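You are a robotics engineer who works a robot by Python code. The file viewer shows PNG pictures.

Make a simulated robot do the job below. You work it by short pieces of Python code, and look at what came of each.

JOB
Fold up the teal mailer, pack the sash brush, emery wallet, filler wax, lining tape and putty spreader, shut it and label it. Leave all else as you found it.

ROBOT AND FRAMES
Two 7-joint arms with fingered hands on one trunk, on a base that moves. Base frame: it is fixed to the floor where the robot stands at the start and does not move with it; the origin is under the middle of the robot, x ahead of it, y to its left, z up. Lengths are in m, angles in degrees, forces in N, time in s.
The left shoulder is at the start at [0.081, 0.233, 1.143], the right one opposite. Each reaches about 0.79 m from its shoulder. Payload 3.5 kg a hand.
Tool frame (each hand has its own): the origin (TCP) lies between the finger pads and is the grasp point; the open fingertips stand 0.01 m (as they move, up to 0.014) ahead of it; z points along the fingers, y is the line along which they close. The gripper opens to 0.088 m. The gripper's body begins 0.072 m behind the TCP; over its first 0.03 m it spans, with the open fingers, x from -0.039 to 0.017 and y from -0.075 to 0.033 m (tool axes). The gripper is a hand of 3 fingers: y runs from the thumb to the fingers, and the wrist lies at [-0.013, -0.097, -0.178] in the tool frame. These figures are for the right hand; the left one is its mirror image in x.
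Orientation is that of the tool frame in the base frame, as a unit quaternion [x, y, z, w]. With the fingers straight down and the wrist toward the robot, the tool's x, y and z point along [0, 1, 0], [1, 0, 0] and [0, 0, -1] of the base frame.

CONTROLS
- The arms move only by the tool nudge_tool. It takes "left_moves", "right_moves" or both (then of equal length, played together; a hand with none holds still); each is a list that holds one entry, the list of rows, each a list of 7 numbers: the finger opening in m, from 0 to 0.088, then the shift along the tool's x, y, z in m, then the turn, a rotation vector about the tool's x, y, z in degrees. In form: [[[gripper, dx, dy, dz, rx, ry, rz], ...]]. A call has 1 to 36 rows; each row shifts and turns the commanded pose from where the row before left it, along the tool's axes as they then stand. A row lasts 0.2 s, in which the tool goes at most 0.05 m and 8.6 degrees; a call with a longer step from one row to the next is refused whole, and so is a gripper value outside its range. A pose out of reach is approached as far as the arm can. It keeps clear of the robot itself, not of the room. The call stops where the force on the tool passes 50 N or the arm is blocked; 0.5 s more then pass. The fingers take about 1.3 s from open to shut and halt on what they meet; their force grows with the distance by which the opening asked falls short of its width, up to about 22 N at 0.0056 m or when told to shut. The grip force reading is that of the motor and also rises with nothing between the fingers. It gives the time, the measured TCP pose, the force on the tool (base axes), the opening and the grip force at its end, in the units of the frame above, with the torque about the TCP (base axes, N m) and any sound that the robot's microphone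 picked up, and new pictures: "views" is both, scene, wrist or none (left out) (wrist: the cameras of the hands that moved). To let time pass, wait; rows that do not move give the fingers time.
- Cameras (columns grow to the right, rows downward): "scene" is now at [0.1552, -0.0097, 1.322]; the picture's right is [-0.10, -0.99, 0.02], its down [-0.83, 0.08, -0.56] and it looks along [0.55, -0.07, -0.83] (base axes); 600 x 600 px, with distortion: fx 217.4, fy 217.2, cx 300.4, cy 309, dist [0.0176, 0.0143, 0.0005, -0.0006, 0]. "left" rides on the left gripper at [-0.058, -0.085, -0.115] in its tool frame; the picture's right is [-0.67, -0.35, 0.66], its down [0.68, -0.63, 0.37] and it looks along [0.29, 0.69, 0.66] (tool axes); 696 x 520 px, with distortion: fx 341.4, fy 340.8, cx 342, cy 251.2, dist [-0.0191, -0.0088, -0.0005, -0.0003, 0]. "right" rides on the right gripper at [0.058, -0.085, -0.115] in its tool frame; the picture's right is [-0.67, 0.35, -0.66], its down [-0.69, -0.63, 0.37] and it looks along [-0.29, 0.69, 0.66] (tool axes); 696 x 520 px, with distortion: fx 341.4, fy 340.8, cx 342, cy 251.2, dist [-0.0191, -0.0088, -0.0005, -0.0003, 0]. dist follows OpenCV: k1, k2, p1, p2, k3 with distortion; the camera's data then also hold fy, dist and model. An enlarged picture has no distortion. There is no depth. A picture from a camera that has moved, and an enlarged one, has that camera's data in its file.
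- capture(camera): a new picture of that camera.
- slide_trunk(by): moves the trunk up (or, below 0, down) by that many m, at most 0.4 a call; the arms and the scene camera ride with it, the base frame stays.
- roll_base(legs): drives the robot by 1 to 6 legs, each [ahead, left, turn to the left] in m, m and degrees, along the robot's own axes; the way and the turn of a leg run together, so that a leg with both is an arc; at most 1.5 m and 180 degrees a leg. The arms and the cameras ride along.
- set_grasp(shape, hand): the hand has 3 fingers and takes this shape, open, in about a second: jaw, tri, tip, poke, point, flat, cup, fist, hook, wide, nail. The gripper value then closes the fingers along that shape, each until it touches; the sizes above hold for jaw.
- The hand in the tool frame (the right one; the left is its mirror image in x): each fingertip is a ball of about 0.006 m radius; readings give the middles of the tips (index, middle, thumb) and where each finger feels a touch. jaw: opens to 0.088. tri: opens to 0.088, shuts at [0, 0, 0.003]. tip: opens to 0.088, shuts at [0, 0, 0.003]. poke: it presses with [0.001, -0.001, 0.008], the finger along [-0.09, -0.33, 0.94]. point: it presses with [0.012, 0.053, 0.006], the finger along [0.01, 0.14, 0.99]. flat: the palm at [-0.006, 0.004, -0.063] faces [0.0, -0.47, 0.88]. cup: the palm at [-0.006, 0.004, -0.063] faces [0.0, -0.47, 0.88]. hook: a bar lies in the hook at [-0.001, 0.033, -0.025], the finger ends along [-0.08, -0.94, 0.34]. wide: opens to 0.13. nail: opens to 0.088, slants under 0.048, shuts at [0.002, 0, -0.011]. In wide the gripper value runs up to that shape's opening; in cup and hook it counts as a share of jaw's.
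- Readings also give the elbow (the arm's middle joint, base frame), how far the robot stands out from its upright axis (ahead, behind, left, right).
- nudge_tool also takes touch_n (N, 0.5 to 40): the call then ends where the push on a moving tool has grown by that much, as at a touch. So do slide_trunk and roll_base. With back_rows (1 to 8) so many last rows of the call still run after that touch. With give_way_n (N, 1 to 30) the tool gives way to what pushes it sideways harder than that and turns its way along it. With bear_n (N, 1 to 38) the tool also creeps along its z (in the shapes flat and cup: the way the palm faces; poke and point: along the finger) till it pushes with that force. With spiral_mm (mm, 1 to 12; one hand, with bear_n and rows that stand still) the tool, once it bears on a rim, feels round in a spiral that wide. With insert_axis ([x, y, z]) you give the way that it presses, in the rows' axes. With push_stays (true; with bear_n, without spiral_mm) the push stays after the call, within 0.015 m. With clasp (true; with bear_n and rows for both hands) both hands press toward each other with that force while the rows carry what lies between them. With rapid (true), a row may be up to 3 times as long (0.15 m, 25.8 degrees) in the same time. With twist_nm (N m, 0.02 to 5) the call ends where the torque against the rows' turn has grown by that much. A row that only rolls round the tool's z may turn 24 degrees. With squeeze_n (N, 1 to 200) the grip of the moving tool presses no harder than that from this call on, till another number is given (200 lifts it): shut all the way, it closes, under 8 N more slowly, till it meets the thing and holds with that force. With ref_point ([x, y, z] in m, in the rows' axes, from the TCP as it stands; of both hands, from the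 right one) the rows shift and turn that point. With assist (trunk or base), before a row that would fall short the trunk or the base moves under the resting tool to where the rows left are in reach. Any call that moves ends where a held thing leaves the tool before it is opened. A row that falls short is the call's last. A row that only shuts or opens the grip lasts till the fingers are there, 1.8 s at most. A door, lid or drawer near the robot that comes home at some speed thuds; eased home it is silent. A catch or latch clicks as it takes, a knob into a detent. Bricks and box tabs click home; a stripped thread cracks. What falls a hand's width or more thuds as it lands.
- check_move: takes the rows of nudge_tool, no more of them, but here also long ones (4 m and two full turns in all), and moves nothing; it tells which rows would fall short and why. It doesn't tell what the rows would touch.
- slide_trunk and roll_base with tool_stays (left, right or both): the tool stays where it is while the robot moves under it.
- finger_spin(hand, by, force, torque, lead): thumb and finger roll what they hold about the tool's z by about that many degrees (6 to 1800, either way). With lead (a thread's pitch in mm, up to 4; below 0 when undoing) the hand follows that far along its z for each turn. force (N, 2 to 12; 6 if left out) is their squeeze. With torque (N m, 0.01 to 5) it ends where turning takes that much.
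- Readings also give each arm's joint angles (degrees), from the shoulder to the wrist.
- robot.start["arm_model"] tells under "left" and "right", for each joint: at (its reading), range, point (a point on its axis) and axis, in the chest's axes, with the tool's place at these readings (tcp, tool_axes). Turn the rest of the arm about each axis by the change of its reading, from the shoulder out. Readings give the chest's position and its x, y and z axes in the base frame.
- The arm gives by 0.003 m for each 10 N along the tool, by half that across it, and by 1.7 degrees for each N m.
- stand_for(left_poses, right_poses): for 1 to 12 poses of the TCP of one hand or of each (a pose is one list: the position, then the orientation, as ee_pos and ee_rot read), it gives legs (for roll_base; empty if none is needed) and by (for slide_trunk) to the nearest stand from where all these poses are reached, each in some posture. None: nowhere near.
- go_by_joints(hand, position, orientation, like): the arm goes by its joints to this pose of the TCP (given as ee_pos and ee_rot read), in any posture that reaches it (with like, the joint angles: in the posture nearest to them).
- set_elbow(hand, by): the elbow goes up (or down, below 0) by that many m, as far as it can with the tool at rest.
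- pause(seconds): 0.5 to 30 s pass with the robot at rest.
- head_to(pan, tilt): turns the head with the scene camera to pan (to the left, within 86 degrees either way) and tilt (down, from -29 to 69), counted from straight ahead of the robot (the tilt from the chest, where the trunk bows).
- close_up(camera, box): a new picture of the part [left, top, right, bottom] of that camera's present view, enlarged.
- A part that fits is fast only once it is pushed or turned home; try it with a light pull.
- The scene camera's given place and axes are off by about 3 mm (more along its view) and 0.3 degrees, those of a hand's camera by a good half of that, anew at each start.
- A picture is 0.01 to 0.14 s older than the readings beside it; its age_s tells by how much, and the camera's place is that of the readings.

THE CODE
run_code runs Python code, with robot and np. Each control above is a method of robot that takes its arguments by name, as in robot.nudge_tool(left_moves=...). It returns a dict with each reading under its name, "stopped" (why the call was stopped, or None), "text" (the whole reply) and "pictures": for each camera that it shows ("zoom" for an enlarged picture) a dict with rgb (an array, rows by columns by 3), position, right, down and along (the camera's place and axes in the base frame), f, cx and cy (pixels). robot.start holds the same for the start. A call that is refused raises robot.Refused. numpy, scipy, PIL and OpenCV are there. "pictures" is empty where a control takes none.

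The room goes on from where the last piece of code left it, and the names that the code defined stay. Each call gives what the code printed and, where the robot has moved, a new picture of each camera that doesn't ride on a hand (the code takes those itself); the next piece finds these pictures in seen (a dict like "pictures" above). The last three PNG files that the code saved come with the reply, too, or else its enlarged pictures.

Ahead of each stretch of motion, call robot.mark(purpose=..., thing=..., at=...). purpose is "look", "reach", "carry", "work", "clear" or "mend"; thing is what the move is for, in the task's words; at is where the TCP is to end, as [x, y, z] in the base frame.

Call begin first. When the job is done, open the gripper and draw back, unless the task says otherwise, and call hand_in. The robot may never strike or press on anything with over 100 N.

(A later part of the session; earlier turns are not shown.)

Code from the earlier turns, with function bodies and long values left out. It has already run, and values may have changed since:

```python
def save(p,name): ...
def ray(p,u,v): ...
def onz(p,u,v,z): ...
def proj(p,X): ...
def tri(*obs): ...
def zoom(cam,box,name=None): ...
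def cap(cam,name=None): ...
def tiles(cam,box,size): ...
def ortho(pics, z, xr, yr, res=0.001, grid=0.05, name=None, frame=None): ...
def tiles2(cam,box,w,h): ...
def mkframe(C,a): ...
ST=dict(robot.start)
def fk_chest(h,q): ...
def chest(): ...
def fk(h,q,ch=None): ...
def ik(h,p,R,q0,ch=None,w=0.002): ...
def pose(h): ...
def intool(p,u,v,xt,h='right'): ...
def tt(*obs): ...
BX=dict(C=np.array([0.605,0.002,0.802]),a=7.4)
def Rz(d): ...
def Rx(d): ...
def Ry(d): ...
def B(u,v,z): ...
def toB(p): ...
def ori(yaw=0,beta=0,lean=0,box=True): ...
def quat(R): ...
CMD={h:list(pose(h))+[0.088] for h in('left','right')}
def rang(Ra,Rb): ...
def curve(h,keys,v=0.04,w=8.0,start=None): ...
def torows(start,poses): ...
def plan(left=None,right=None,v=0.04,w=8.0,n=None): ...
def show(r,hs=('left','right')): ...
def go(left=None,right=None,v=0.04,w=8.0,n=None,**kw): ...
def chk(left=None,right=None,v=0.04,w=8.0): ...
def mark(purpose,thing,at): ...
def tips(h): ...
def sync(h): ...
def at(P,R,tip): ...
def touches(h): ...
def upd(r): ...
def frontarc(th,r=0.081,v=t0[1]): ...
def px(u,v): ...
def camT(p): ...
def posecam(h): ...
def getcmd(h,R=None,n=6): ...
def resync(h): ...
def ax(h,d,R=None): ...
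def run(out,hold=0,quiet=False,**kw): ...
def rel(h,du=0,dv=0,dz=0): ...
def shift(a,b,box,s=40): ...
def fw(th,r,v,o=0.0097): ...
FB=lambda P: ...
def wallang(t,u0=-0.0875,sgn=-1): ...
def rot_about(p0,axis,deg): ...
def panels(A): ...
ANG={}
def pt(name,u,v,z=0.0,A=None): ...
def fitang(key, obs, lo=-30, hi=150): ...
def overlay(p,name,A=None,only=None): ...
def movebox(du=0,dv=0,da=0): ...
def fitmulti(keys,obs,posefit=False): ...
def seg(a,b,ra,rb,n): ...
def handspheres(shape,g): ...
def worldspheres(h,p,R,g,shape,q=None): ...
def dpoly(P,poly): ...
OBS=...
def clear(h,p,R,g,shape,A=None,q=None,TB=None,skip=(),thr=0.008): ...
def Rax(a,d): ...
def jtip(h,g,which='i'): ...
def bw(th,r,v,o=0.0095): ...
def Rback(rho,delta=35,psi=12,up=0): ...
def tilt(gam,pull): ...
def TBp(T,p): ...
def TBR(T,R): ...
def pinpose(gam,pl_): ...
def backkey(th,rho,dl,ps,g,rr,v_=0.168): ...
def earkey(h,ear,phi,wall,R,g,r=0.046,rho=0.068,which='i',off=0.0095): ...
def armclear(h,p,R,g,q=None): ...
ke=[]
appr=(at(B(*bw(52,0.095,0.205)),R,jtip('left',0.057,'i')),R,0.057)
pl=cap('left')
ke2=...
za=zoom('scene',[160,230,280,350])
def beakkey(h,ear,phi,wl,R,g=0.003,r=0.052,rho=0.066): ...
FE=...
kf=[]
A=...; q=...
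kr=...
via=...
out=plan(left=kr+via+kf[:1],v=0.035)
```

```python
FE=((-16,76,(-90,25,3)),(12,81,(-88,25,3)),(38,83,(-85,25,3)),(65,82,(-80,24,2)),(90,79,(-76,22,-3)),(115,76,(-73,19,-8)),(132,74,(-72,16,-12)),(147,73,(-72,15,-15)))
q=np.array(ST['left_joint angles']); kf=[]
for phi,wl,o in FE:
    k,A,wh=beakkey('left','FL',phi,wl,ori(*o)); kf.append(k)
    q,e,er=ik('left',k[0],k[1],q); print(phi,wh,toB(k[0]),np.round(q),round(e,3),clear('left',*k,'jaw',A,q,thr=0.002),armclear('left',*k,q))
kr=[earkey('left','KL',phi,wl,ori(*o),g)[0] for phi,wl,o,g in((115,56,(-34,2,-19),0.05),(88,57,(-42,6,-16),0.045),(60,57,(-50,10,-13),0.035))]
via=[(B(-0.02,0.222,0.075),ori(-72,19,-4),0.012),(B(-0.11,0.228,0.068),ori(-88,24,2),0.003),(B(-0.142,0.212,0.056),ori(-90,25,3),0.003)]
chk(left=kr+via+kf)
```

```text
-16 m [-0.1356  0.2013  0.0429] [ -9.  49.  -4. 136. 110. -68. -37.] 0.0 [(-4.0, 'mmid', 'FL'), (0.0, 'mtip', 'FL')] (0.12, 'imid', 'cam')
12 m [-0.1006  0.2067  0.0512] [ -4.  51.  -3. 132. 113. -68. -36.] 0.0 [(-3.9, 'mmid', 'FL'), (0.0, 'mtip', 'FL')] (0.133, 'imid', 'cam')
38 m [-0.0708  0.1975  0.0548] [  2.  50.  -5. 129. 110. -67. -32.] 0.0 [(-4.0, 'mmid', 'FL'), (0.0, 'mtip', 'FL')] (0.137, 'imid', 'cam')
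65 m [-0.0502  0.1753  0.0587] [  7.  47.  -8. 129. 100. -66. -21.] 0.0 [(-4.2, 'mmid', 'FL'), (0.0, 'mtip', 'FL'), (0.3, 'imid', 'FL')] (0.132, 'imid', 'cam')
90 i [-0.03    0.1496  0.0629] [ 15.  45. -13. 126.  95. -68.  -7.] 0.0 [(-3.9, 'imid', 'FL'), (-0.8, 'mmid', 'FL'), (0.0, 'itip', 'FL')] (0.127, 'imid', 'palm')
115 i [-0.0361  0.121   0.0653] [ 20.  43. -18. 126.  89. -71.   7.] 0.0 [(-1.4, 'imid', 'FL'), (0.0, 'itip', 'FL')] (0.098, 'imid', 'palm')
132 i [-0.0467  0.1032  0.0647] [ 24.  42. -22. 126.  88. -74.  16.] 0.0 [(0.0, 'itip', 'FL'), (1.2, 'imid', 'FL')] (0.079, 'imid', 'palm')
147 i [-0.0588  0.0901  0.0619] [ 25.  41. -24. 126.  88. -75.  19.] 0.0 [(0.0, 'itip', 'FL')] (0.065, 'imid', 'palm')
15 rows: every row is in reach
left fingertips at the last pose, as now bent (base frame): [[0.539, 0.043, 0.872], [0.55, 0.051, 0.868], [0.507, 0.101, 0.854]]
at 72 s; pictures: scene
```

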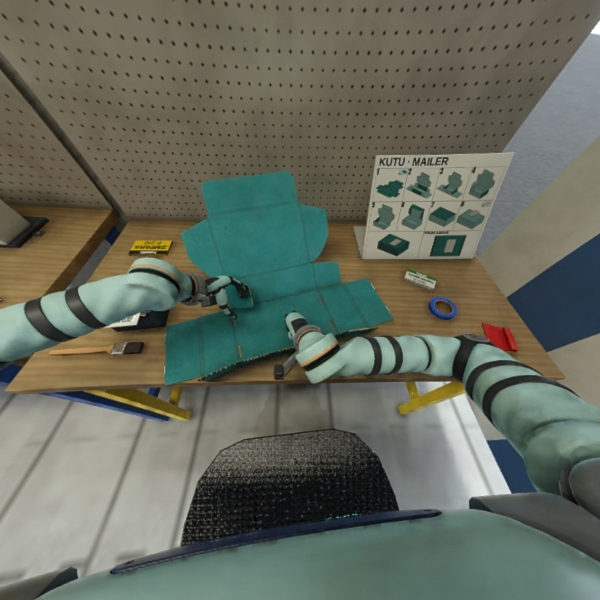

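```python
mark('work','teal mailer front left ear',kf[-1][0])
r=go(left=kr+via+kf[:4],v=0.028)
print(toB(tips('left')),touches('left'))
A=dict(ANG); A.update(F=82,FL=65)
za=zoom('scene',[160,260,290,390]); overlay(za,'za.png',A); pl=cap('left'); overlay(pl,'l1.png',A)
```

```text
left err mm [ 0.7 -1.3  0.5] cmd-target [ 0.4 -0.8 -0.2] deg 0.15
t 75.5 stopped: None
  left pos [0.5168, 0.1585, 0.8622] box [-0.0494  0.174   0.0592] F [ 0.6 -0.1 -0.3] gap 0.0024 gf 0.1 q [32.9, 82.7, -50.8, 130.6, 104.0, -16.7, -35.5] elb [0.3027, 0.5234, 1.0825]
  > left_touch: [-, [0.0114, 0.028, -0.0058], -]
  > right_still pressing with: 22
  > right_touch: [-, -, [0.0036, -0.0097, 0.0095]]
  > left joints allow a turn about the tool's z of: [230.0, 0.0]
[[-0.0521  0.1657  0.058 ]
 [-0.0389  0.1685  0.0597]
 [-0.0506  0.1803  0.0536]] [None, array([-0.0348,  0.153 ,  0.0763]), None]
at 76 s; pictures: scene, za.png, l1.png
```

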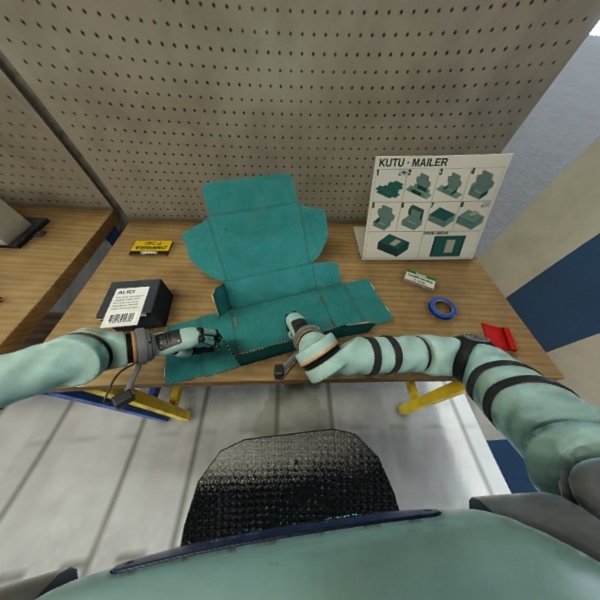

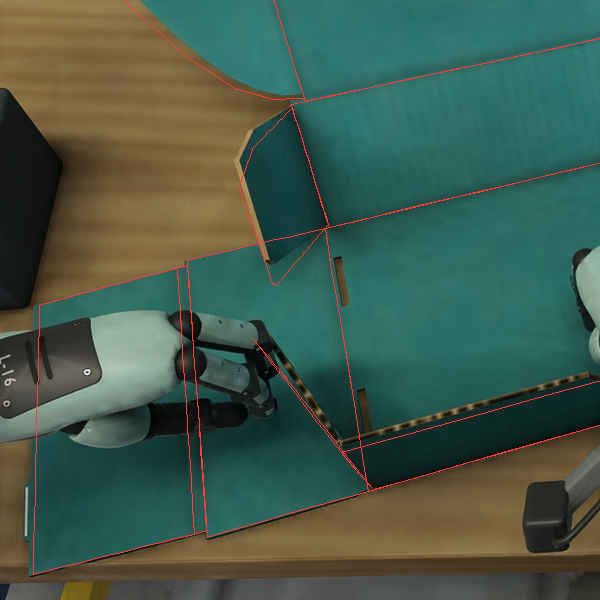

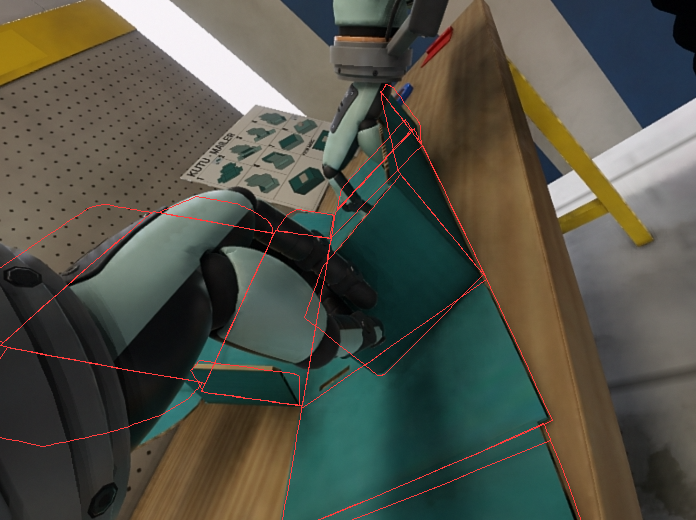

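```python
r=go(left=kf[4:],v=0.02,hold=1)
print(toB(tips('left')),touches('left'))
A=dict(ANG); A.update(F=73,FL=145,K=52,KL=66)
za=zoom('scene',[160,260,290,390]); overlay(za,'za.png',A); pl=cap('left'); overlay(pl,'l1.png',A)
```

```text
left err mm [ 1.2 -0.4  1.5] cmd-target [ 0.1  0.1 -0.5] deg 0.32
t 77.5 stopped: None
  left pos [0.5258, 0.0743, 0.8664] box [-0.0575  0.0897  0.0634] F [ 0.8  0.8 -0.5] gap 0.0031 gf 0.0 q [48.8, 66.3, -57.5, 128.2, 78.4, -36.9, 24.7] elb [0.3743, 0.4799, 1.0391]
  > left_touch: [[-0.0083, 0.0089, 0.0103], -, -]
  > right_still pressing with: 22
  > right_touch: [-, -, [0.003, -0.011, 0.0092]]
  > left joints allow a turn about the tool's z of: [0.0, -90.0]
[[-0.0596  0.0802  0.0642]
 [-0.0469  0.0856  0.0601]
 [-0.0611  0.0961  0.0591]] [array([-0.0635,  0.0759,  0.0582]), None, None]
at 78 s; pictures: scene, za.png, l1.png
```

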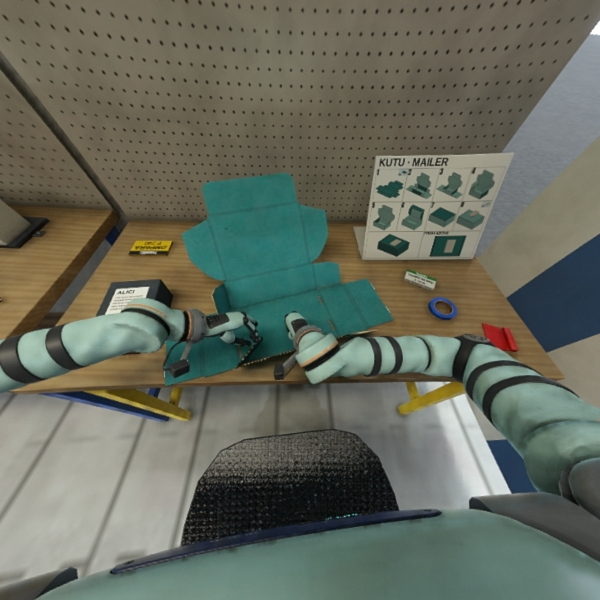

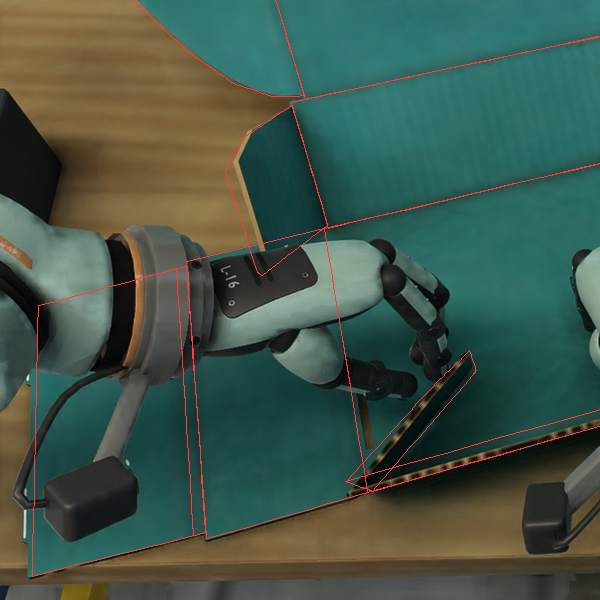

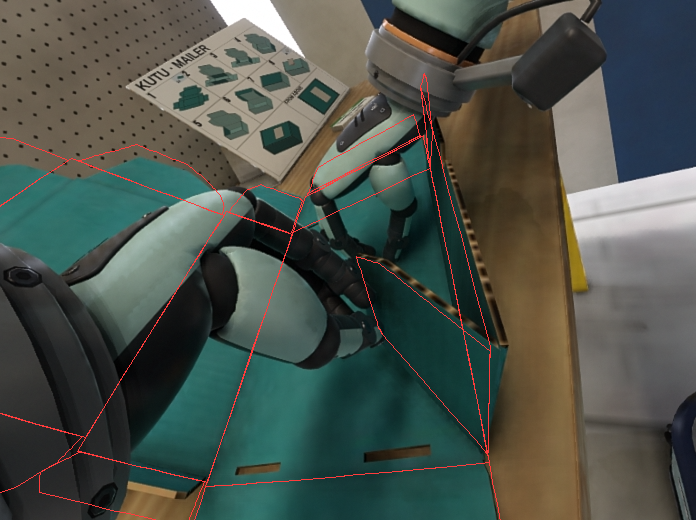

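```python
ANG.update(F=76,FL=70,K=53,KL=66,KR=-3,FR=-7)
DRAG=0.024
Lh=(B(0.006,0.045,0.024),ori(-55,6),0.007)
Lk=[(B(-0.025,0.085,0.066),ori(-68,11,-10),0.005),(B(0.002,0.06,0.05),ori(-60,8,-3),0.007),Lh]
for ph in(140,120,100,85,70):
    A=dict(ANG); A['FL']=ph; print(ph,clear('left',B(0.006,0.045,0.011),Lh[1],0.007,'jaw',A,skip=['base','table']))
resync('right')
Rk=[(B(-0.035,-0.025,0.06),ori(8,14),0.005),(B(-0.06,-0.10,0.112),ori(30,18),0.003),(B(-0.135,-0.185,0.10),ori(55,22,-4),0.003),(B(-0.168,-0.205,0.06),ori(66,24,-5),0.003)]
out=plan(Lk,Rk)
for p,R,g in out['right']: print(toB(p),clear('right',p,R,g,'jaw',thr=0.004))
chk(Lk,Rk)
Csave=BX['C'].copy(); BX['C']=B(-DRAG,0,0)
FER=((-18,76,(66,24,-5)),(12,82,(66,24,-5)),(38,85,(66,24,-4)),(65,85,(66,23,-2)),(90,80,(66,21,3)),(115,76,(66,19,8)),(132,73,(66,16,12)),(148,71,(66,15,15)))
q=np.array(ST['right_joint angles'])
for phi,wl,o in FER:
    k,A,wh=beakkey('right','FR',phi,wl,ori(*o))
    q,e,er=ik('right',k[0],k[1],q); print(phi,wh,toB(k[0]),np.round(q),round(e,3),clear('right',*k,'jaw',A,q,thr=0.002))
BX['C']=Csave
```

```text
140 []
120 []
100 [(7.0, 'flange', 'FL')]
85 []
70 []
[-0.0349 -0.0207  0.0458] []
[-0.0372 -0.0333  0.0742] []
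[-0.0455 -0.0602  0.0978] []
[-0.0567 -0.0917  0.1112] []
[-0.0712 -0.1199  0.1114] []
[-0.0948 -0.1484  0.1087] []
[-0.1214 -0.1737  0.1037] []
[-0.1451 -0.1923  0.0928] []
[-0.168 -0.205  0.06 ] []
9 rows: every row is in reach
left fingertips at the last pose, as now bent (base frame): [[0.6, 0.034, 0.824], [0.609, 0.045, 0.825], [0.592, 0.049, 0.823]]
right fingertips at the last pose, as now bent (base frame): [[0.473, -0.226, 0.862], [0.487, -0.228, 0.864], [0.475, -0.243, 0.857]]
-18 m [-0.1411 -0.1958  0.0423] [ 40.  96. -70. 126. -15.  27.  51.] 0.0 [(-4.5, 'mmid', 'FR'), (-0.0, 'mtip', 'FR')]
12 m [-0.1028 -0.2025  0.0511] [ 48.  93. -73. 120. -20.  31.  59.] 0.0 [(-4.1, 'mmid', 'FR'), (0.0, 'mtip', 'FR')]
38 m [-0.0715 -0.1938  0.0538] [ 55.  88. -76. 116. -24.  31.  66.] 0.0 [(-4.0, 'mmid', 'FR'), (-0.0, 'mtip', 'FR')]
65 m [-0.0489 -0.1725  0.0563] [ 63.  83. -81. 114. -28.  29.  75.] 0.0 [(-4.1, 'mmid', 'FR'), (-3.3, 'imid', 'FR'), (0.0, 'mtip', 'FR'), (1.5, 'itip', 'FR')]
90 i [-0.0307 -0.1499  0.0621] [ 72.  78. -88. 111. -31.  29.  87.] 0.0 [(-3.9, 'imid', 'FR'), (0.0, 'itip', 'FR'), (1.6, 'mmid', 'FR')]
115 i [-0.0374 -0.1212  0.0653] [ 79.  75. -94. 113. -33.  27.  96.] 0.0 [(-0.9, 'imid', 'FR'), (0.0, 'itip', 'FR')]
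132 i [-0.0489 -0.1033  0.0654] [  85.   73. -100.  114.  -35.   26.  104.] 0.0 [(0.0, 'itip', 'FR'), (1.8, 'imid', 'FR')]
148 i [-0.0629 -0.0895  0.0626] [  87.   72. -102.  116.  -34.   24.  108.] 0.0 [(-0.0, 'itip', 'FR')]
at 78 s; pictures: scene
```

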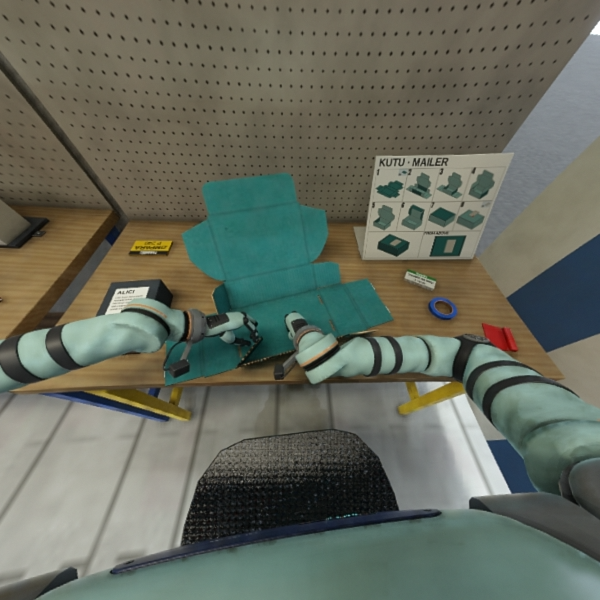

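```python
mark('work','teal mailer base (hold down)',B(0.006,0.045,0.011))
r=go(left=Lk,v=0.025,quiet=True)
r=go(left=[(B(0.006,0.045,0.0115),)],n=2,hold=2,bear_n=12,push_stays=True,insert_axis=ax('left',[0,0,-1]))
mark('reach','teal mailer front right ear',Rk[-1][0])
out=plan(right=Rk,v=0.035); n=len(out['right'])
p0,R0_,g0=CMD['left']; s=np.clip((np.arange(n)+1-(n-6))/6,0,1)
out['left']=[(p0+Rz(BX['a'])@np.array([-DRAG*x,0,0]),R0_,g0) for x in s]
r=run(out)
T3=tiles('scene',[150,250,400,410],100)
oS1=ortho(T3,0.803,(-0.2,0.25),(-0.33,0.33),res=0.0006,name='oS.png',frame=FB,grid=0.02)
```

```text
left err mm [-0.1  1.8 -0.7] cmd-target [-0.   1.  -6.5] deg 0.23
t 80.9 stopped: None
  left pos [0.5966, 0.045, 0.8138] box [0.0059 0.0468 0.0108] F [ 0.   2.6 14.1] gap 0.0062 gf 0.1 q [53.7, 47.0, -61.4, 117.2, 52.2, -65.3, 57.4] elb [0.4255, 0.404, 0.988]
  > left_mean force: [-2.17, 3.24, 17.13]
  > left_still pressing with: 12
  > left_touch: [-, -, [-0.002, -0.011, 0.0094]]
  > right_mean force: [1.39, -0.74, 21.17]
  > right_still pressing with: 22
  > right_touch: [-, -, [0.0024, -0.0089, 0.0088]]
  > left joints allow a turn about the tool's z of: [270.0, -100.0]
  right err mm [-1.1 -2.1 -0.6] cmd-target [-0.6  0.2 -2.4] deg 0.56
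  left err mm [ 1.9 -2.   5.9] cmd-target [-0.1  0.  -0.1] deg 0.15
t 83.9 stopped: None
  right pos [0.4762, -0.2389, 0.8624] box [-0.1691 -0.2071  0.0594] F [ 0.7 -0.2 -0.2] gap 0.0017 gf 0.1 q [102.5, 97.7, -139.3, 127.2, 13.2, 32.0, 20.5] elb [0.3064, -0.5154, 1.2099]
  left pos [0.5756, 0.0379, 0.8139] box [-0.0161  0.044   0.0109] F [ 3.7 -0.2 16.5] gap 0.0073 gf 0.0 q [52.5, 46.5, -61.4, 122.1, 50.7, -70.4, 62.0] elb [0.4216, 0.402, 0.9788]
  > left_touch: [-, -, [-0.0059, -0.0133, 0.0101]]
  > left joints allow a turn about the tool's z of: [280.0, -90.0]
  > right joints allow a turn about the tool's z of: [20.0, -180.0]
at 84 s; pictures: scene, oS.png
```

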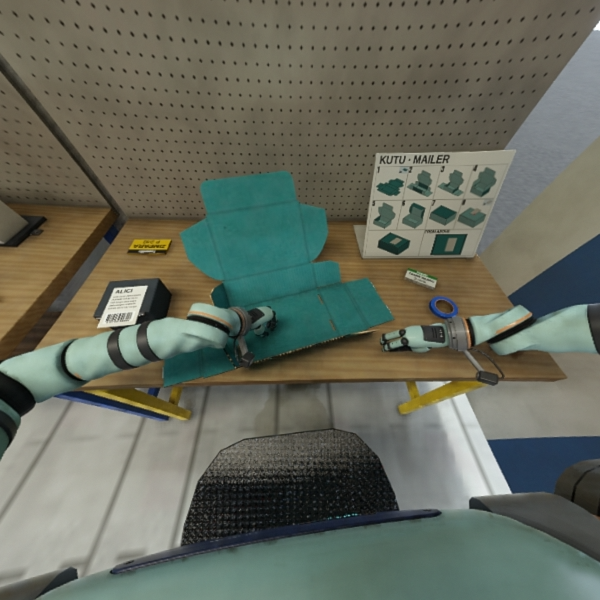

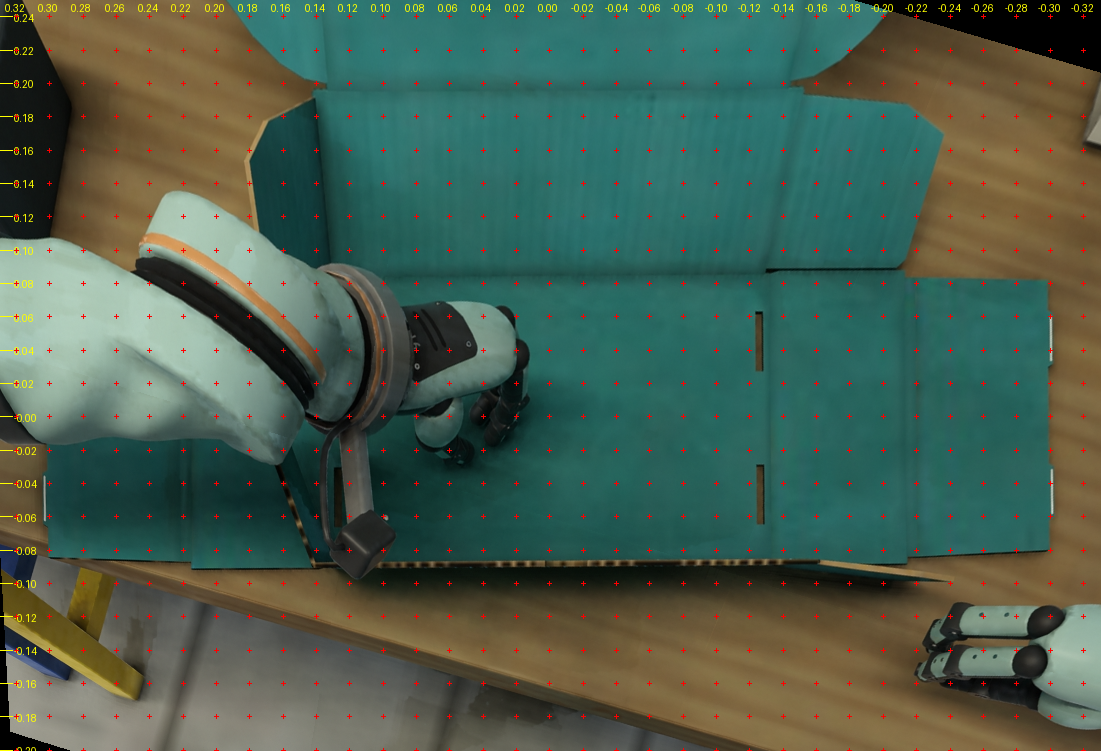

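```python
movebox(-0.0012,0,0.33); ANG['F']=71
mark('mend','teal mailer base (hold down)',B(-0.012,0.04,0.008))
r=go(left=[(B(-0.004,0.038,0.015),ori(-60,1),0.058)],n=3,hold=1)
print(toB(tips('left')))
r=go(left=[(B(-0.004,0.038,0.008),)],n=2,hold=1,bear_n=9,insert_axis=ax('left',[0,0,-1]))
print(touches('left'))
r=go(left=[(rel('left',-DRAG),)],n=4,hold=2,bear_n=12,push_stays=True,insert_axis=ax('left',[0,0,-1]))
T3=tiles('scene',[150,250,400,410],100)
oS1=ortho(T3,0.803,(-0.2,0.25),(-0.33,0.33),res=0.0006,name='oS.png',frame=FB,grid=0.02)
```

```text
box {'C': array([ 0.599 , -0.0022,  0.803 ]), 'a': 11.93}
  left err mm [ 0.8 -1.1  0.9] cmd-target [-0.5 -0.  -0.3] deg 0.21
t 85.8 stopped: None
  left pos [0.5883, 0.0332, 0.8189] box [-0.0032  0.0369  0.0159] F [ 0.1 -0.2 -0.2] gap 0.057 gf 0.2 q [59.0, 45.7, -63.2, 117.4, 61.8, -70.9, 55.9] elb [0.4444, 0.394, 0.9984]
  > left joints allow a turn about the tool's z of: [270.0, -70.0]
[[ 0.0108  0.0038  0.0132]
 [ 0.022   0.0125  0.014 ]
 [-0.0214  0.0683  0.0145]]
  left err mm [-1.3 -0.5  1.2] cmd-target [-1.3 -1.2 -3.8] deg 0.65
t 86.9 stopped: None
  left pos [0.5861, 0.0334, 0.8122] box [-0.0053  0.0375  0.0092] F [ 0.1  0.8 15.2] gap 0.0588 gf 0.0 q [58.6, 45.2, -63.5, 116.2, 61.4, -70.3, 55.2] elb [0.4443, 0.3895, 0.997]
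  > left_touch: [-, [0.0078, 0.0341, 0.0099], [-0.0025, -0.0404, 0.0089]]
  > left joints allow a turn about the tool's z of: [270.0, -80.0]
[None, array([ 0.0187,  0.012 , -0.0004]), array([-0.0277,  0.0711, -0.    ])]
  left err mm [1.3 0.4 5.7] cmd-target [0.1 0.3 1.6] deg 0.43
t 88.6 stopped: None
  left pos [0.564, 0.0284, 0.8129] box [-0.0279  0.0372  0.0099] F [ 4.3  0.3 12.1] gap 0.0589 gf 0.2 q [57.2, 44.9, -64.0, 120.5, 59.2, -73.4, 59.1] elb [0.4393, 0.3913, 0.9893]
  > left_mean force: [4.77, 0.63, 12.05]
  > left_still pressing with: 12
  > left_touch: [-, [0.0071, 0.0346, 0.0105], [-0.0053, -0.041, 0.0082]]
  > right_mean force: [-0.34, 0.2, -0.13]
  > left joints allow a turn about the tool's z of: [270.0, -90.0]
at 89 s; pictures: scene, oS.png
```

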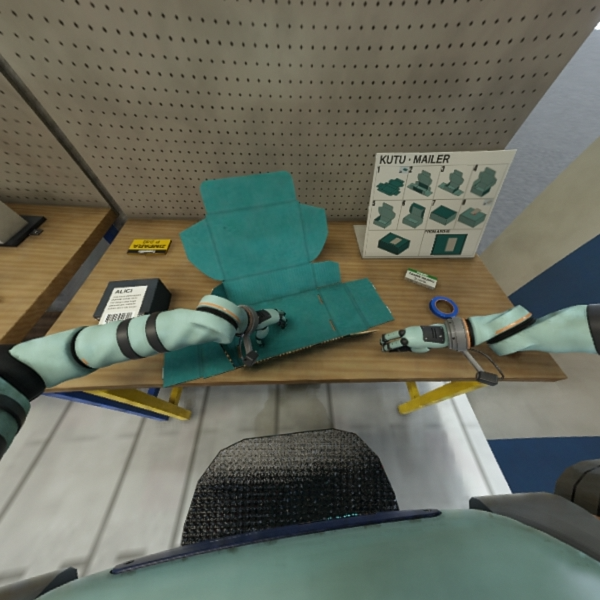

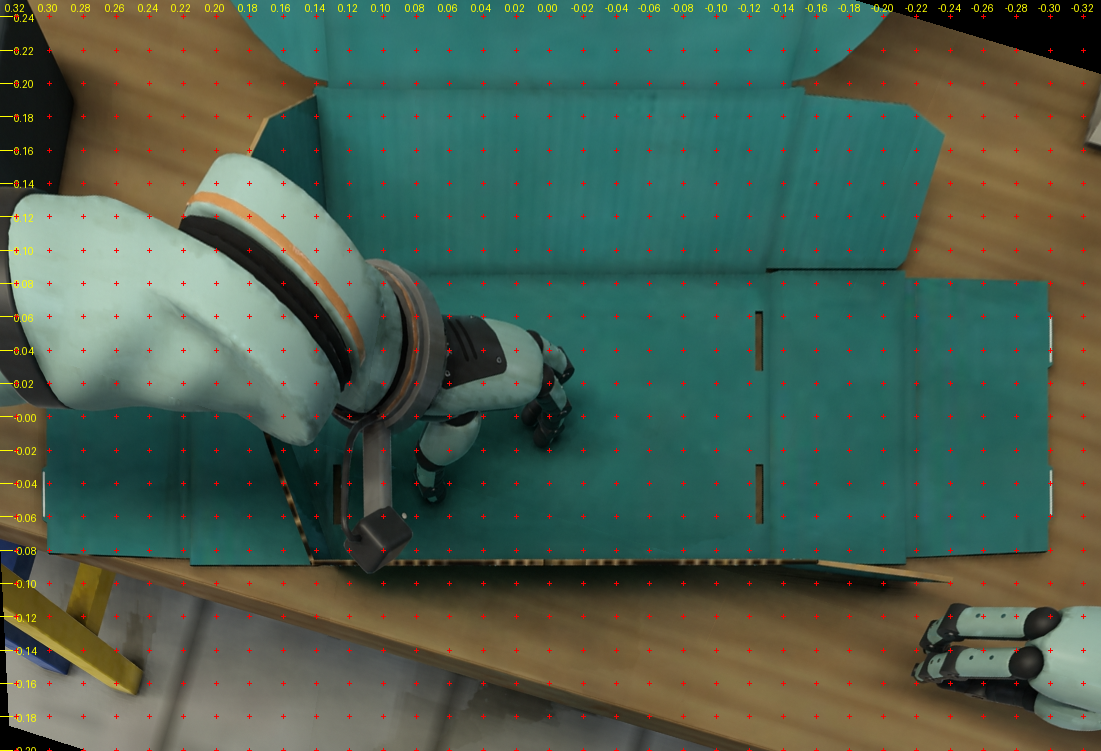

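```python
t=toB(tips('left'))[2]; print(t)
d=(-0.0875+0.0075)-t[0]-0.021
mark('mend','teal mailer',rel('left',d))
p=toB(pose('left')[0])
r=go(left=[(B(p[0]-0.004,p[1],0.0135),),(B(p[0]+d+0.021,p[1],0.0135),),(B(p[0]+d,p[1],0.0135),)],v=0.009)
print(toB(tips('left')),touches('left'))
r=go(left=[(rel('left',0.003,0,-0.004),)],n=1,hold=3,bear_n=14,push_stays=True,insert_axis=ax('left',[0,0,-1]))
T3=tiles('scene',[150,250,400,410],100)
oS1=ortho(T3,0.803,(-0.2,0.25),(-0.33,0.33),res=0.0006,name='oS.png',frame=FB,grid=0.02)
```

```text
[-0.0479  0.0675  0.0056]
  left err mm [-0.5  0.9 -0.2] cmd-target [-0.1 -0.2 -0.1] deg 0.23
t 90.4 stopped: None
  left pos [0.5113, 0.0182, 0.8163] box [-0.0816  0.0381  0.0133] F [ 0.6 -0.   0.1] gap 0.0585 gf 0.1 q [54.2, 43.2, -65.8, 130.1, 54.9, -83.0, 69.9] elb [0.4328, 0.3877, 0.9745]
  > left_touch: [-, -, [-0.003, -0.0403, 0.0098]]
  > left joints allow a turn about the tool's z of: [290.0, -60.0]
[[-0.0677  0.005   0.0107]
 [-0.0566  0.0126  0.0112]
 [-0.0989  0.0686  0.0095]] [None, None, array([-0.1043,  0.0713,  0.0029])]
  left err mm [-1.7 -0.7  1.2] cmd-target [-0.1  0.6 -4.9] deg 0.42
t 91.7 stopped: None
  left pos [0.5134, 0.017, 0.8137] box [-0.0798  0.0365  0.0107] F [ 0.2 -0.6 16.8] gap 0.0599 gf 0.0 q [54.1, 43.0, -66.0, 128.8, 54.9, -81.8, 68.8] elb [0.4301, 0.3865, 0.9723]
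  > left_mean force: [-0.07, -1.01, 16.17]
  > left_still pressing with: 14
  > left_touch: [-, [0.0082, 0.0363, 0.0096], [-0.0022, -0.0415, 0.009]]
  > right_mean force: [0.13, -0.07, -0.14]
  > left joints allow a turn about the tool's z of: [290.0, -80.0]
at 92 s; pictures: scene, oS.png
```

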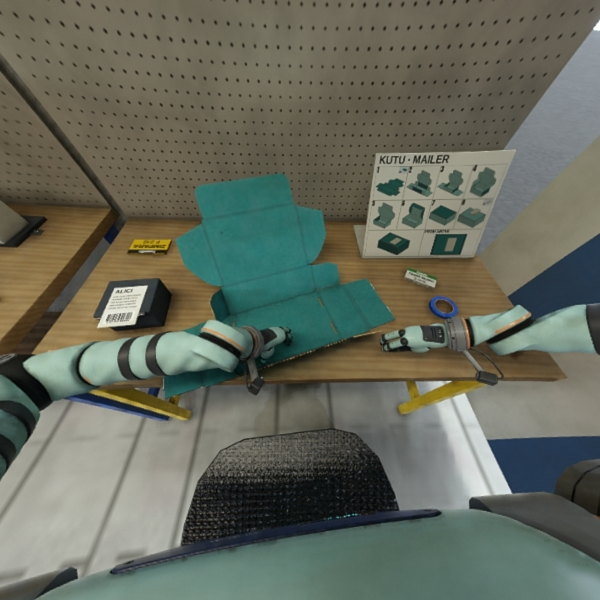

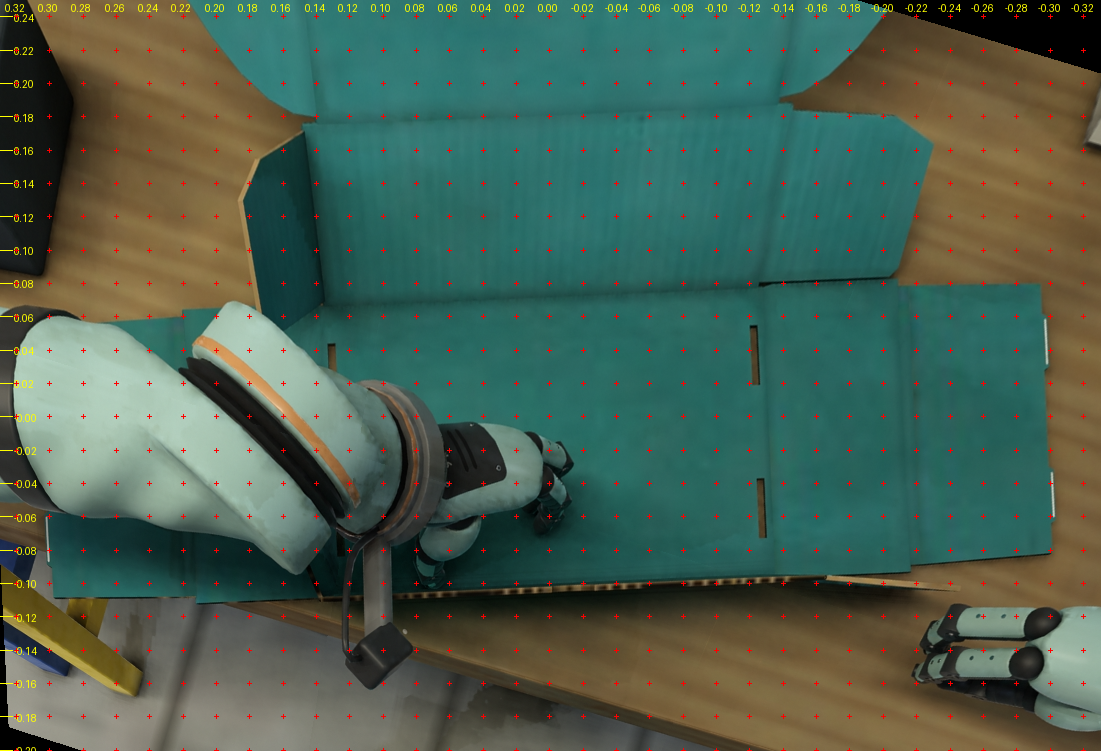

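```python
movebox(-0.0143,0.001,2.45)
FER=((-20,72,(64,24,-5)),(12,79,(64,24,-5)),(38,83,(64,24,-4)),(65,83,(64,23,-2)),(90,79,(64,21,3)),(115,75,(64,19,8)),(132,72,(64,16,12)),(148,70,(64,15,15)))
kf=[beakkey('right','FR',phi,wl,ori(*o))[0] for phi,wl,o in FER]
print(toB(CMD['right'][0]),toB(kf[0][0]),armclear('right',*kf[-1]))
chk(right=kf)
mark('work','teal mailer front right ear',kf[-1][0])
r=go(right=kf,v=0.022,hold=1)
print(toB(tips('right')),touches('right'))
A=dict(ANG); A.update(F=67,FR=145)
za=zoom('scene',[270,240,410,380]); overlay(za,'za.png',A); pr=cap('right'); overlay(pr,'r1.png',A)
```

```text
box {'C': array([ 0.5848, -0.0042,  0.803 ]), 'a': 14.379999999999999}
[-0.1629 -0.198   0.0576] [-0.1462 -0.1943  0.0387] (0.071, 'imid', 'iprox')
6 rows: every row is in reach
right fingertips at the last pose, as now bent (base frame): [[0.543, -0.099, 0.867], [0.557, -0.102, 0.863], [0.544, -0.114, 0.862]]
  right err mm [ 0.1 -0.9  0.4] cmd-target [ 1.8 -1.1  0.8] deg 0.34
t 95.2 stopped: None
  right pos [0.545, -0.1078, 0.8664] box [-0.0643 -0.0904  0.0634] F [1.  0.2 0.7] gap 0.0012 gf 0.0 q [109.9, 63.8, -131.2, 114.2, 19.4, 26.0, 59.7] elb [0.4544, -0.4129, 1.2217]
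  > left_still pressing with: 14
  > left_touch: [-, [0.0085, 0.0334, 0.0105], [-0.0029, -0.039, 0.0089]]
  > right_touch: [[0.0089, 0.0094, 0.0105], -, -]
  > right joints allow a turn about the tool's z of: [180.0, -360.0]
[[-0.0659 -0.0805  0.0632]
 [-0.0526 -0.0874  0.0589]
 [-0.0687 -0.0955  0.0584]] [array([-0.0686, -0.0752,  0.0582]), None, None]
at 95 s; pictures: scene, za.png, r1.png
```

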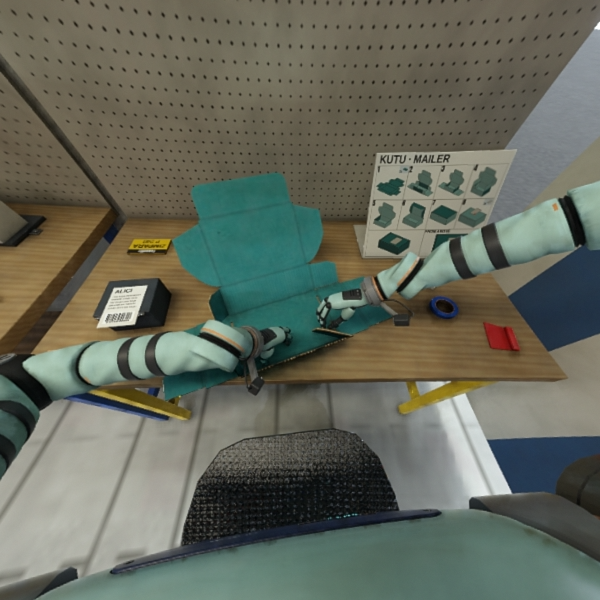

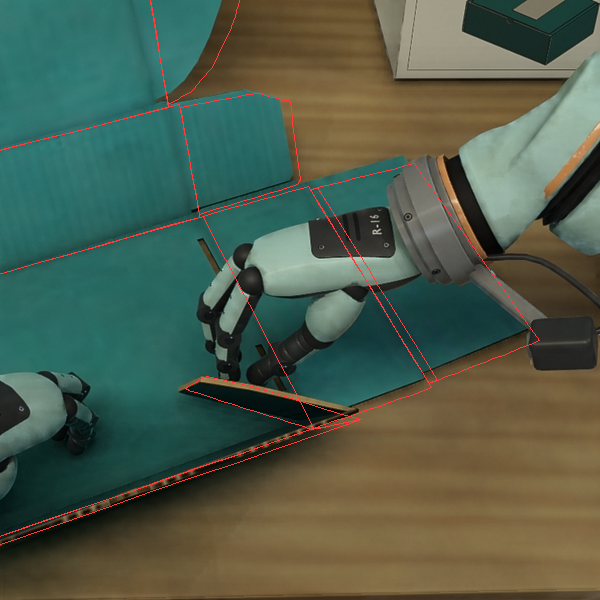

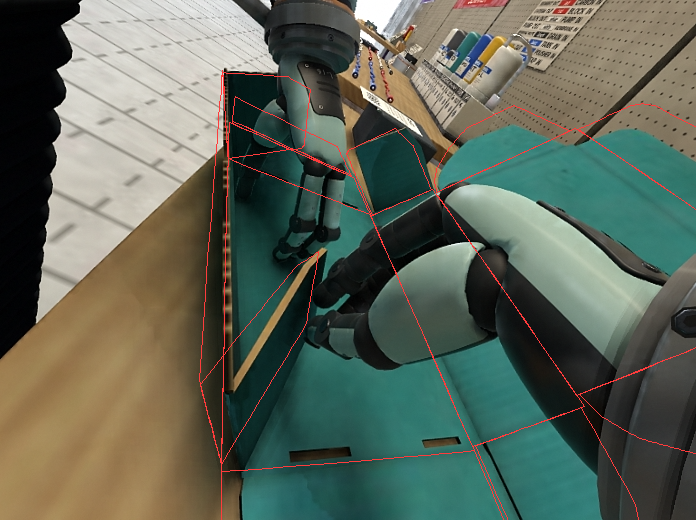

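```python
zs=zoom('scene',[150,165,400,415],'s1.png')
T3=tiles('scene',[150,250,400,410],100)
oS1=ortho(T3,0.803,(-0.2,0.25),(-0.33,0.33),res=0.0006,name='oS.png',frame=FB,grid=0.02)
```

```text
at 95 s; pictures: s1.png, oS.png
```

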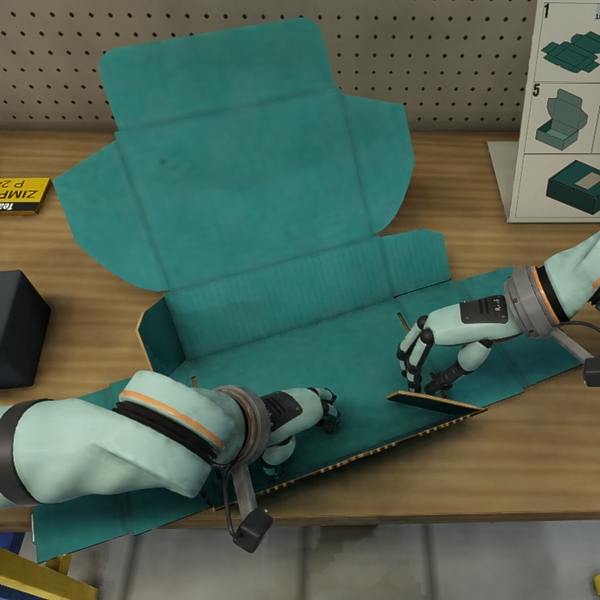

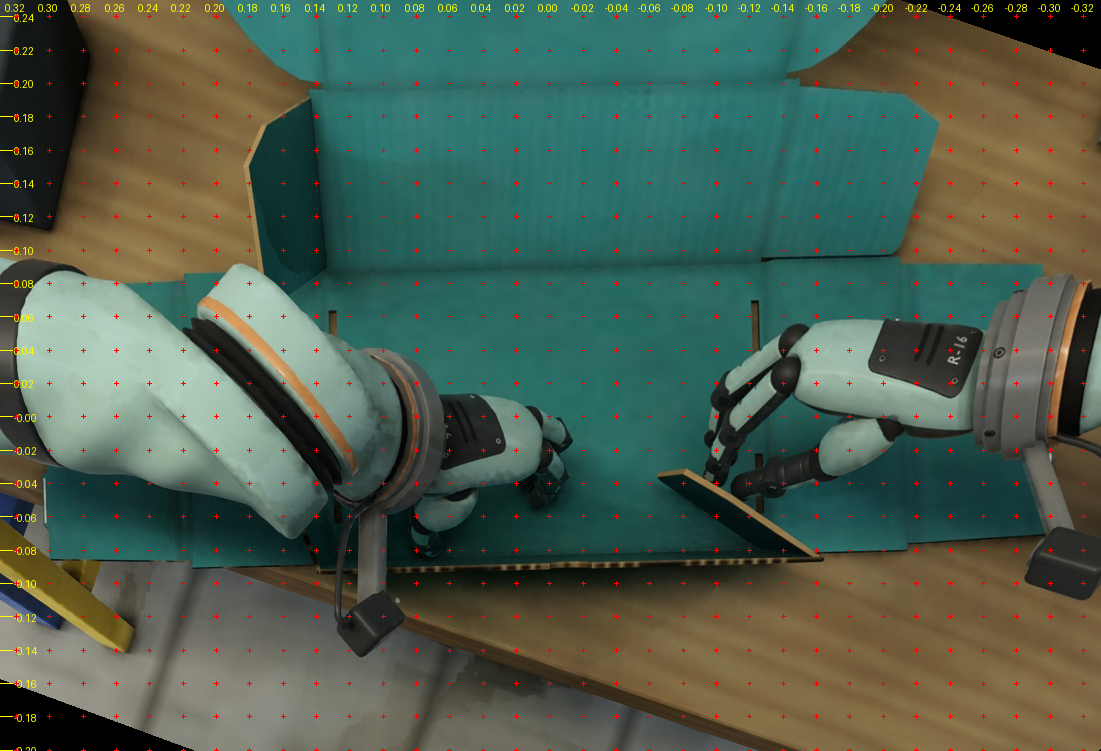

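```python
movebox(0.003,0.002,1.45); ANG.update(FR=72,KR=-4,F=72)
kr=[beakkey('right','FR',phi,wl,ori(*o),r=0.056)[0] for phi,wl,o in((118,72,(58,14,14)),(90,72,(50,10,16)),(62,72,(42,6,19)))]
R=ori(-5,-18,36)
via=[(B(0.03,-0.213,0.085),ori(20,-4,27),0.025),(at(B(*bw(52,0.092,-0.213)),R,jtip('right',0.055,'i')),R,0.055)]
EARR=((-10,53,(-3,-18,33)),(15,58,(-3,-16,31)),(40,61,(-2,-13,28)),(65,61,(3,-11,25)),(90,59,(8,-9,23)),(115,56,(16,-6,22)),(132,54,(22,-4,22)),(147,52,(26,-3,22)))
q=np.array(ST['right_joint angles']); ke=[]
for phi,wl,o in EARR:
    k,A=earkey('right','KR',phi,wl,ori(*o),0.055); ke.append(k)
    q,e,er=ik('right',k[0],k[1],q); print(phi,toB(k[0]),np.round(q),round(e,3),clear('right',*k,'jaw',A,q,thr=0.003),armclear('right',*k,q))
out=plan(right=kr+via+ke[:1],v=0.03)
for p,R,g in out['right']: print(toB(p),clear('right',p,R,g,'jaw',thr=0.004))
chk(right=kr+via+ke)
```

```text
box {'C': array([ 0.5872, -0.0015,  0.803 ]), 'a': 15.829999999999998}
-10 [ 0.1006 -0.2047  0.0318] [ 107.   40. -147.   63.   17.   47.  125.] 0.0 [(-6.6, 'imid', 'KR'), (-0.0, 'itip', 'KR'), (1.2, 'mmid', 'KR')] (0.227, 'ttip', 'mmid')
15 [ 0.0728 -0.2067  0.0508] [ 113.   47. -147.   77.   18.   36.  125.] 0.0 [(-1.2, 'imid', 'KR'), (0.0, 'itip', 'KR')] (0.218, 'ttip', 'mmid')
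40 [ 0.0457 -0.1961  0.0642] [ 119.   52. -147.   91.   20.   23.  125.] 0.0 [(-0.0, 'itip', 'KR'), (1.7, 'imid', 'KR')] (0.201, 'ttip', 'imid')
65 [ 0.0276 -0.1772  0.074 ] [ 123.   53. -147.   99.   20.   17.  124.] 0.0 [(-0.0, 'itip', 'KR'), (2.7, 'imid', 'KR')] (0.182, 'ttip', 'imid')
90 [ 0.0217 -0.1515  0.0795] [ 124.   53. -145.  103.   20.   13.  123.] 0.0 [(0.0, 'itip', 'KR')] (0.16, 'ttip', 'iprox')
115 [ 0.029  -0.1255  0.0784] [ 122.   51. -141.  101.   18.   13.  120.] 0.0 [(-0.0, 'itip', 'KR')] (0.14, 'ttip', 'mmid')
132 [ 0.0402 -0.1099  0.0732] [ 119.   49. -137.   98.   15.   16.  117.] 0.0 [(-0.0, 'itip', 'KR'), (2.9, 'mtip', 'KR')] (0.13, 'ttip', 'mmid')
147 [ 0.0532 -0.0983  0.0659] [ 117.   46. -135.   93.   14.   20.  114.] 0.0 [(-1.5, 'mtip', 'KR'), (-0.0, 'itip', 'KR'), (2.6, 'mmid', 'KR')] (0.125, 'ttip', 'mmid')
[-0.0485 -0.1115  0.0713] [(1.4, 'tmid', 'FR')]
[-0.0425 -0.1375  0.0735] [(-5.3, 'tmid', 'FR'), (-0.1, 'ttip', 'FR')]
[-0.0509 -0.1671  0.0721] [(-7.5, 'imid', 'FR'), (-2.3, 'itip', 'FR'), (-1.4, 'mmid', 'FR'), (3.1, 'mtip', 'FR')]
[-0.0548 -0.182   0.0708] []
[-0.0339 -0.1919  0.0758] []
[-0.0007 -0.2036  0.082 ] []
[ 0.0307 -0.2132  0.085 ] []
[ 0.0634 -0.2198  0.0838] []
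[ 0.0978 -0.2236  0.0805] []
[ 0.1186 -0.2228  0.0754] [(-3.6, 'wrist', 'card'), (-1.2, 'flange', 'card')]
[ 0.117  -0.2162  0.0613] [(-1.5, 'wrist', 'card')]
[ 0.1006 -0.2047  0.0318] [(1.5, 'imid', 'KR')]
15 rows: every row is in reach
right fingertips at the last pose, as now bent (base frame): [[0.666, -0.071, 0.867], [0.675, -0.083, 0.861], [0.659, -0.086, 0.867]]
at 95 s; pictures: scene
```

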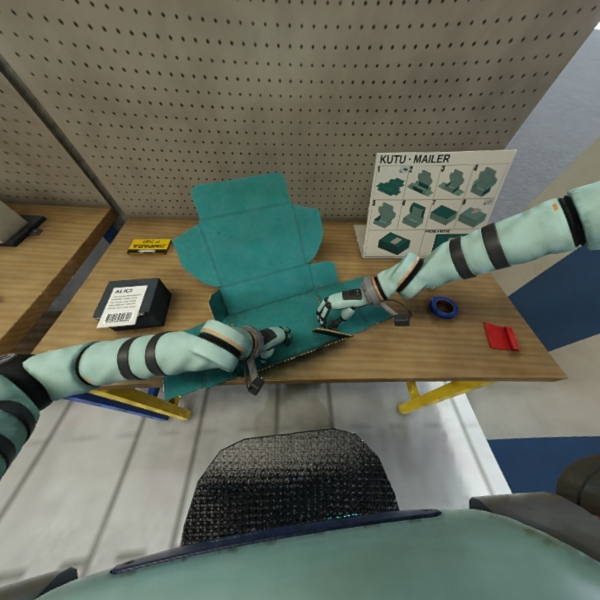

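```python
del OBS['card']
for i,z in enumerate(np.arange(0.8,1.06,0.04)):
    x=0.825+(z-0.8)*0.575
    OBS['card%d'%i]=([x-0.008,-0.42,z],[1.02,-0.283,z+0.04]); OBS['cardb%d'%i]=([x-0.035,-0.7,z],[1.02,-0.42,z+0.04])
print([c for p,R,g in out['right'] for c in clear('right',p,R,g,'jaw',thr=0.03) if 'card' in c[2]])
mark('work','teal mailer back right ear',ke[-1][0])
r=go(right=kr+via+ke[:4],v=0.028)
print(toB(tips('right')),touches('right'))
A=dict(ANG); A.update(K=60,KR=65)
za=zoom('scene',[270,220,410,360]); overlay(za,'za.png',A); pr=cap('right'); overlay(pr,'r1.png',A)
```

```text
[]
  right err mm [ 0.6  1.2 -0.1] cmd-target [ 0.2 -0.2  0.2] deg 0.2
t 98.9 stopped: None
  right pos [0.6624, -0.1632, 0.8769] box [ 0.0282 -0.176   0.0739] F [ 0.9 -0.6 -0.4] gap 0.0565 gf 0.1 q [119.5, 57.9, -139.8, 100.0, -5.2, 14.9, 146.8] elb [0.4618, -0.3773, 1.2556]
  > left_still pressing with: 14
  > left_touch: [[-0.0082, 0.0379, 0.0096], [0.0079, 0.0332, 0.01], [-0.0029, -0.0387, 0.0079]]
  > right_touch: [[0.0081, 0.0323, 0.0051], -, -]
  > right joints allow a turn about the tool's z of: [10.0, -110.0]
[[ 0.0609 -0.1655  0.0679]
 [ 0.0594 -0.1775  0.0607]
 [-0.0063 -0.1797  0.077 ]] [array([ 0.0583, -0.1625,  0.0672]), None, None]
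at 99 s; pictures: scene, za.png, r1.png
```

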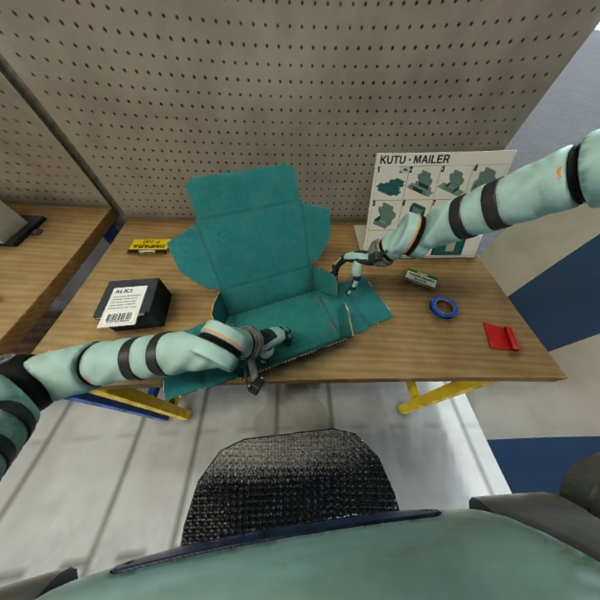

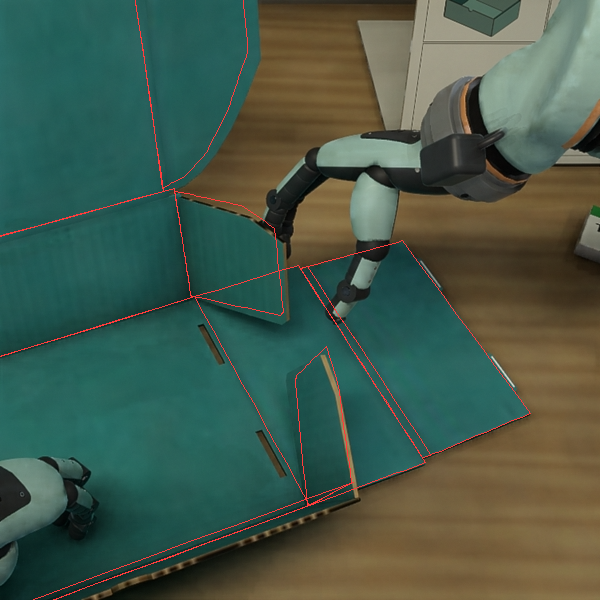

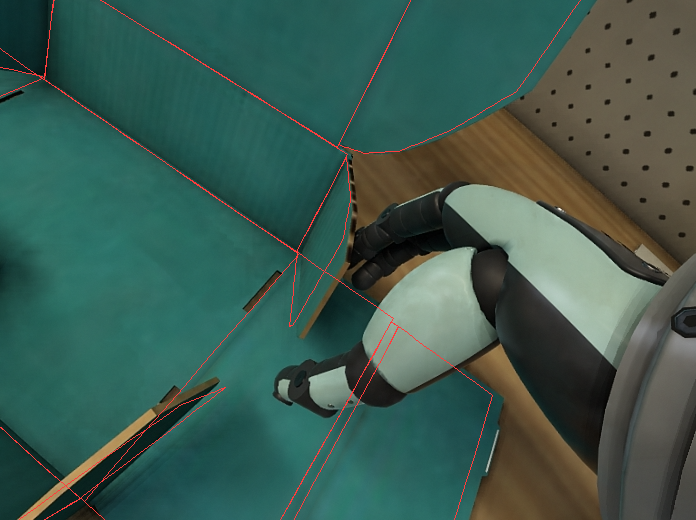

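```python
r=go(right=ke[4:],v=0.02,hold=1)
print(toB(tips('right')),touches('right'))
A=dict(ANG); A.update(K=50,KR=144)
za=zoom('scene',[270,220,410,360],'za.png'); pr=cap('right','r1.png'); zb=zoom('scene',[150,250,300,400],'zb.png')
```

```text
right err mm [-0.1 -0.7 -1.5] cmd-target [0.2 0.3 0.4] deg 0.44
t 100.5 stopped: None
  right pos [0.6654, -0.0822, 0.8674] box [ 0.0532 -0.0989  0.0644] F [-0.8 -1.3 -0.5] gap 0.0558 gf 0.0 q [111.3, 50.3, -126.1, 93.9, -15.8, 17.7, 139.7] elb [0.491, -0.348, 1.2232]
  > left_still pressing with: 14
  > left_touch: [[-0.0081, 0.0368, 0.0107], [0.0078, 0.0332, 0.0102], [-0.0025, -0.0391, 0.0085]]
  > right_touch: [-, [-0.0087, 0.0487, -0.0028], -]
  > right joints allow a turn about the tool's z of: [30.0, -90.0]
[[ 0.0796 -0.0792  0.0624]
 [ 0.0856 -0.0909  0.0566]
 [ 0.0218 -0.114   0.0629]] [None, array([ 0.1007, -0.0851,  0.0616]), None]
at 101 s; pictures: scene, za.png, r1.png, zb.png
```

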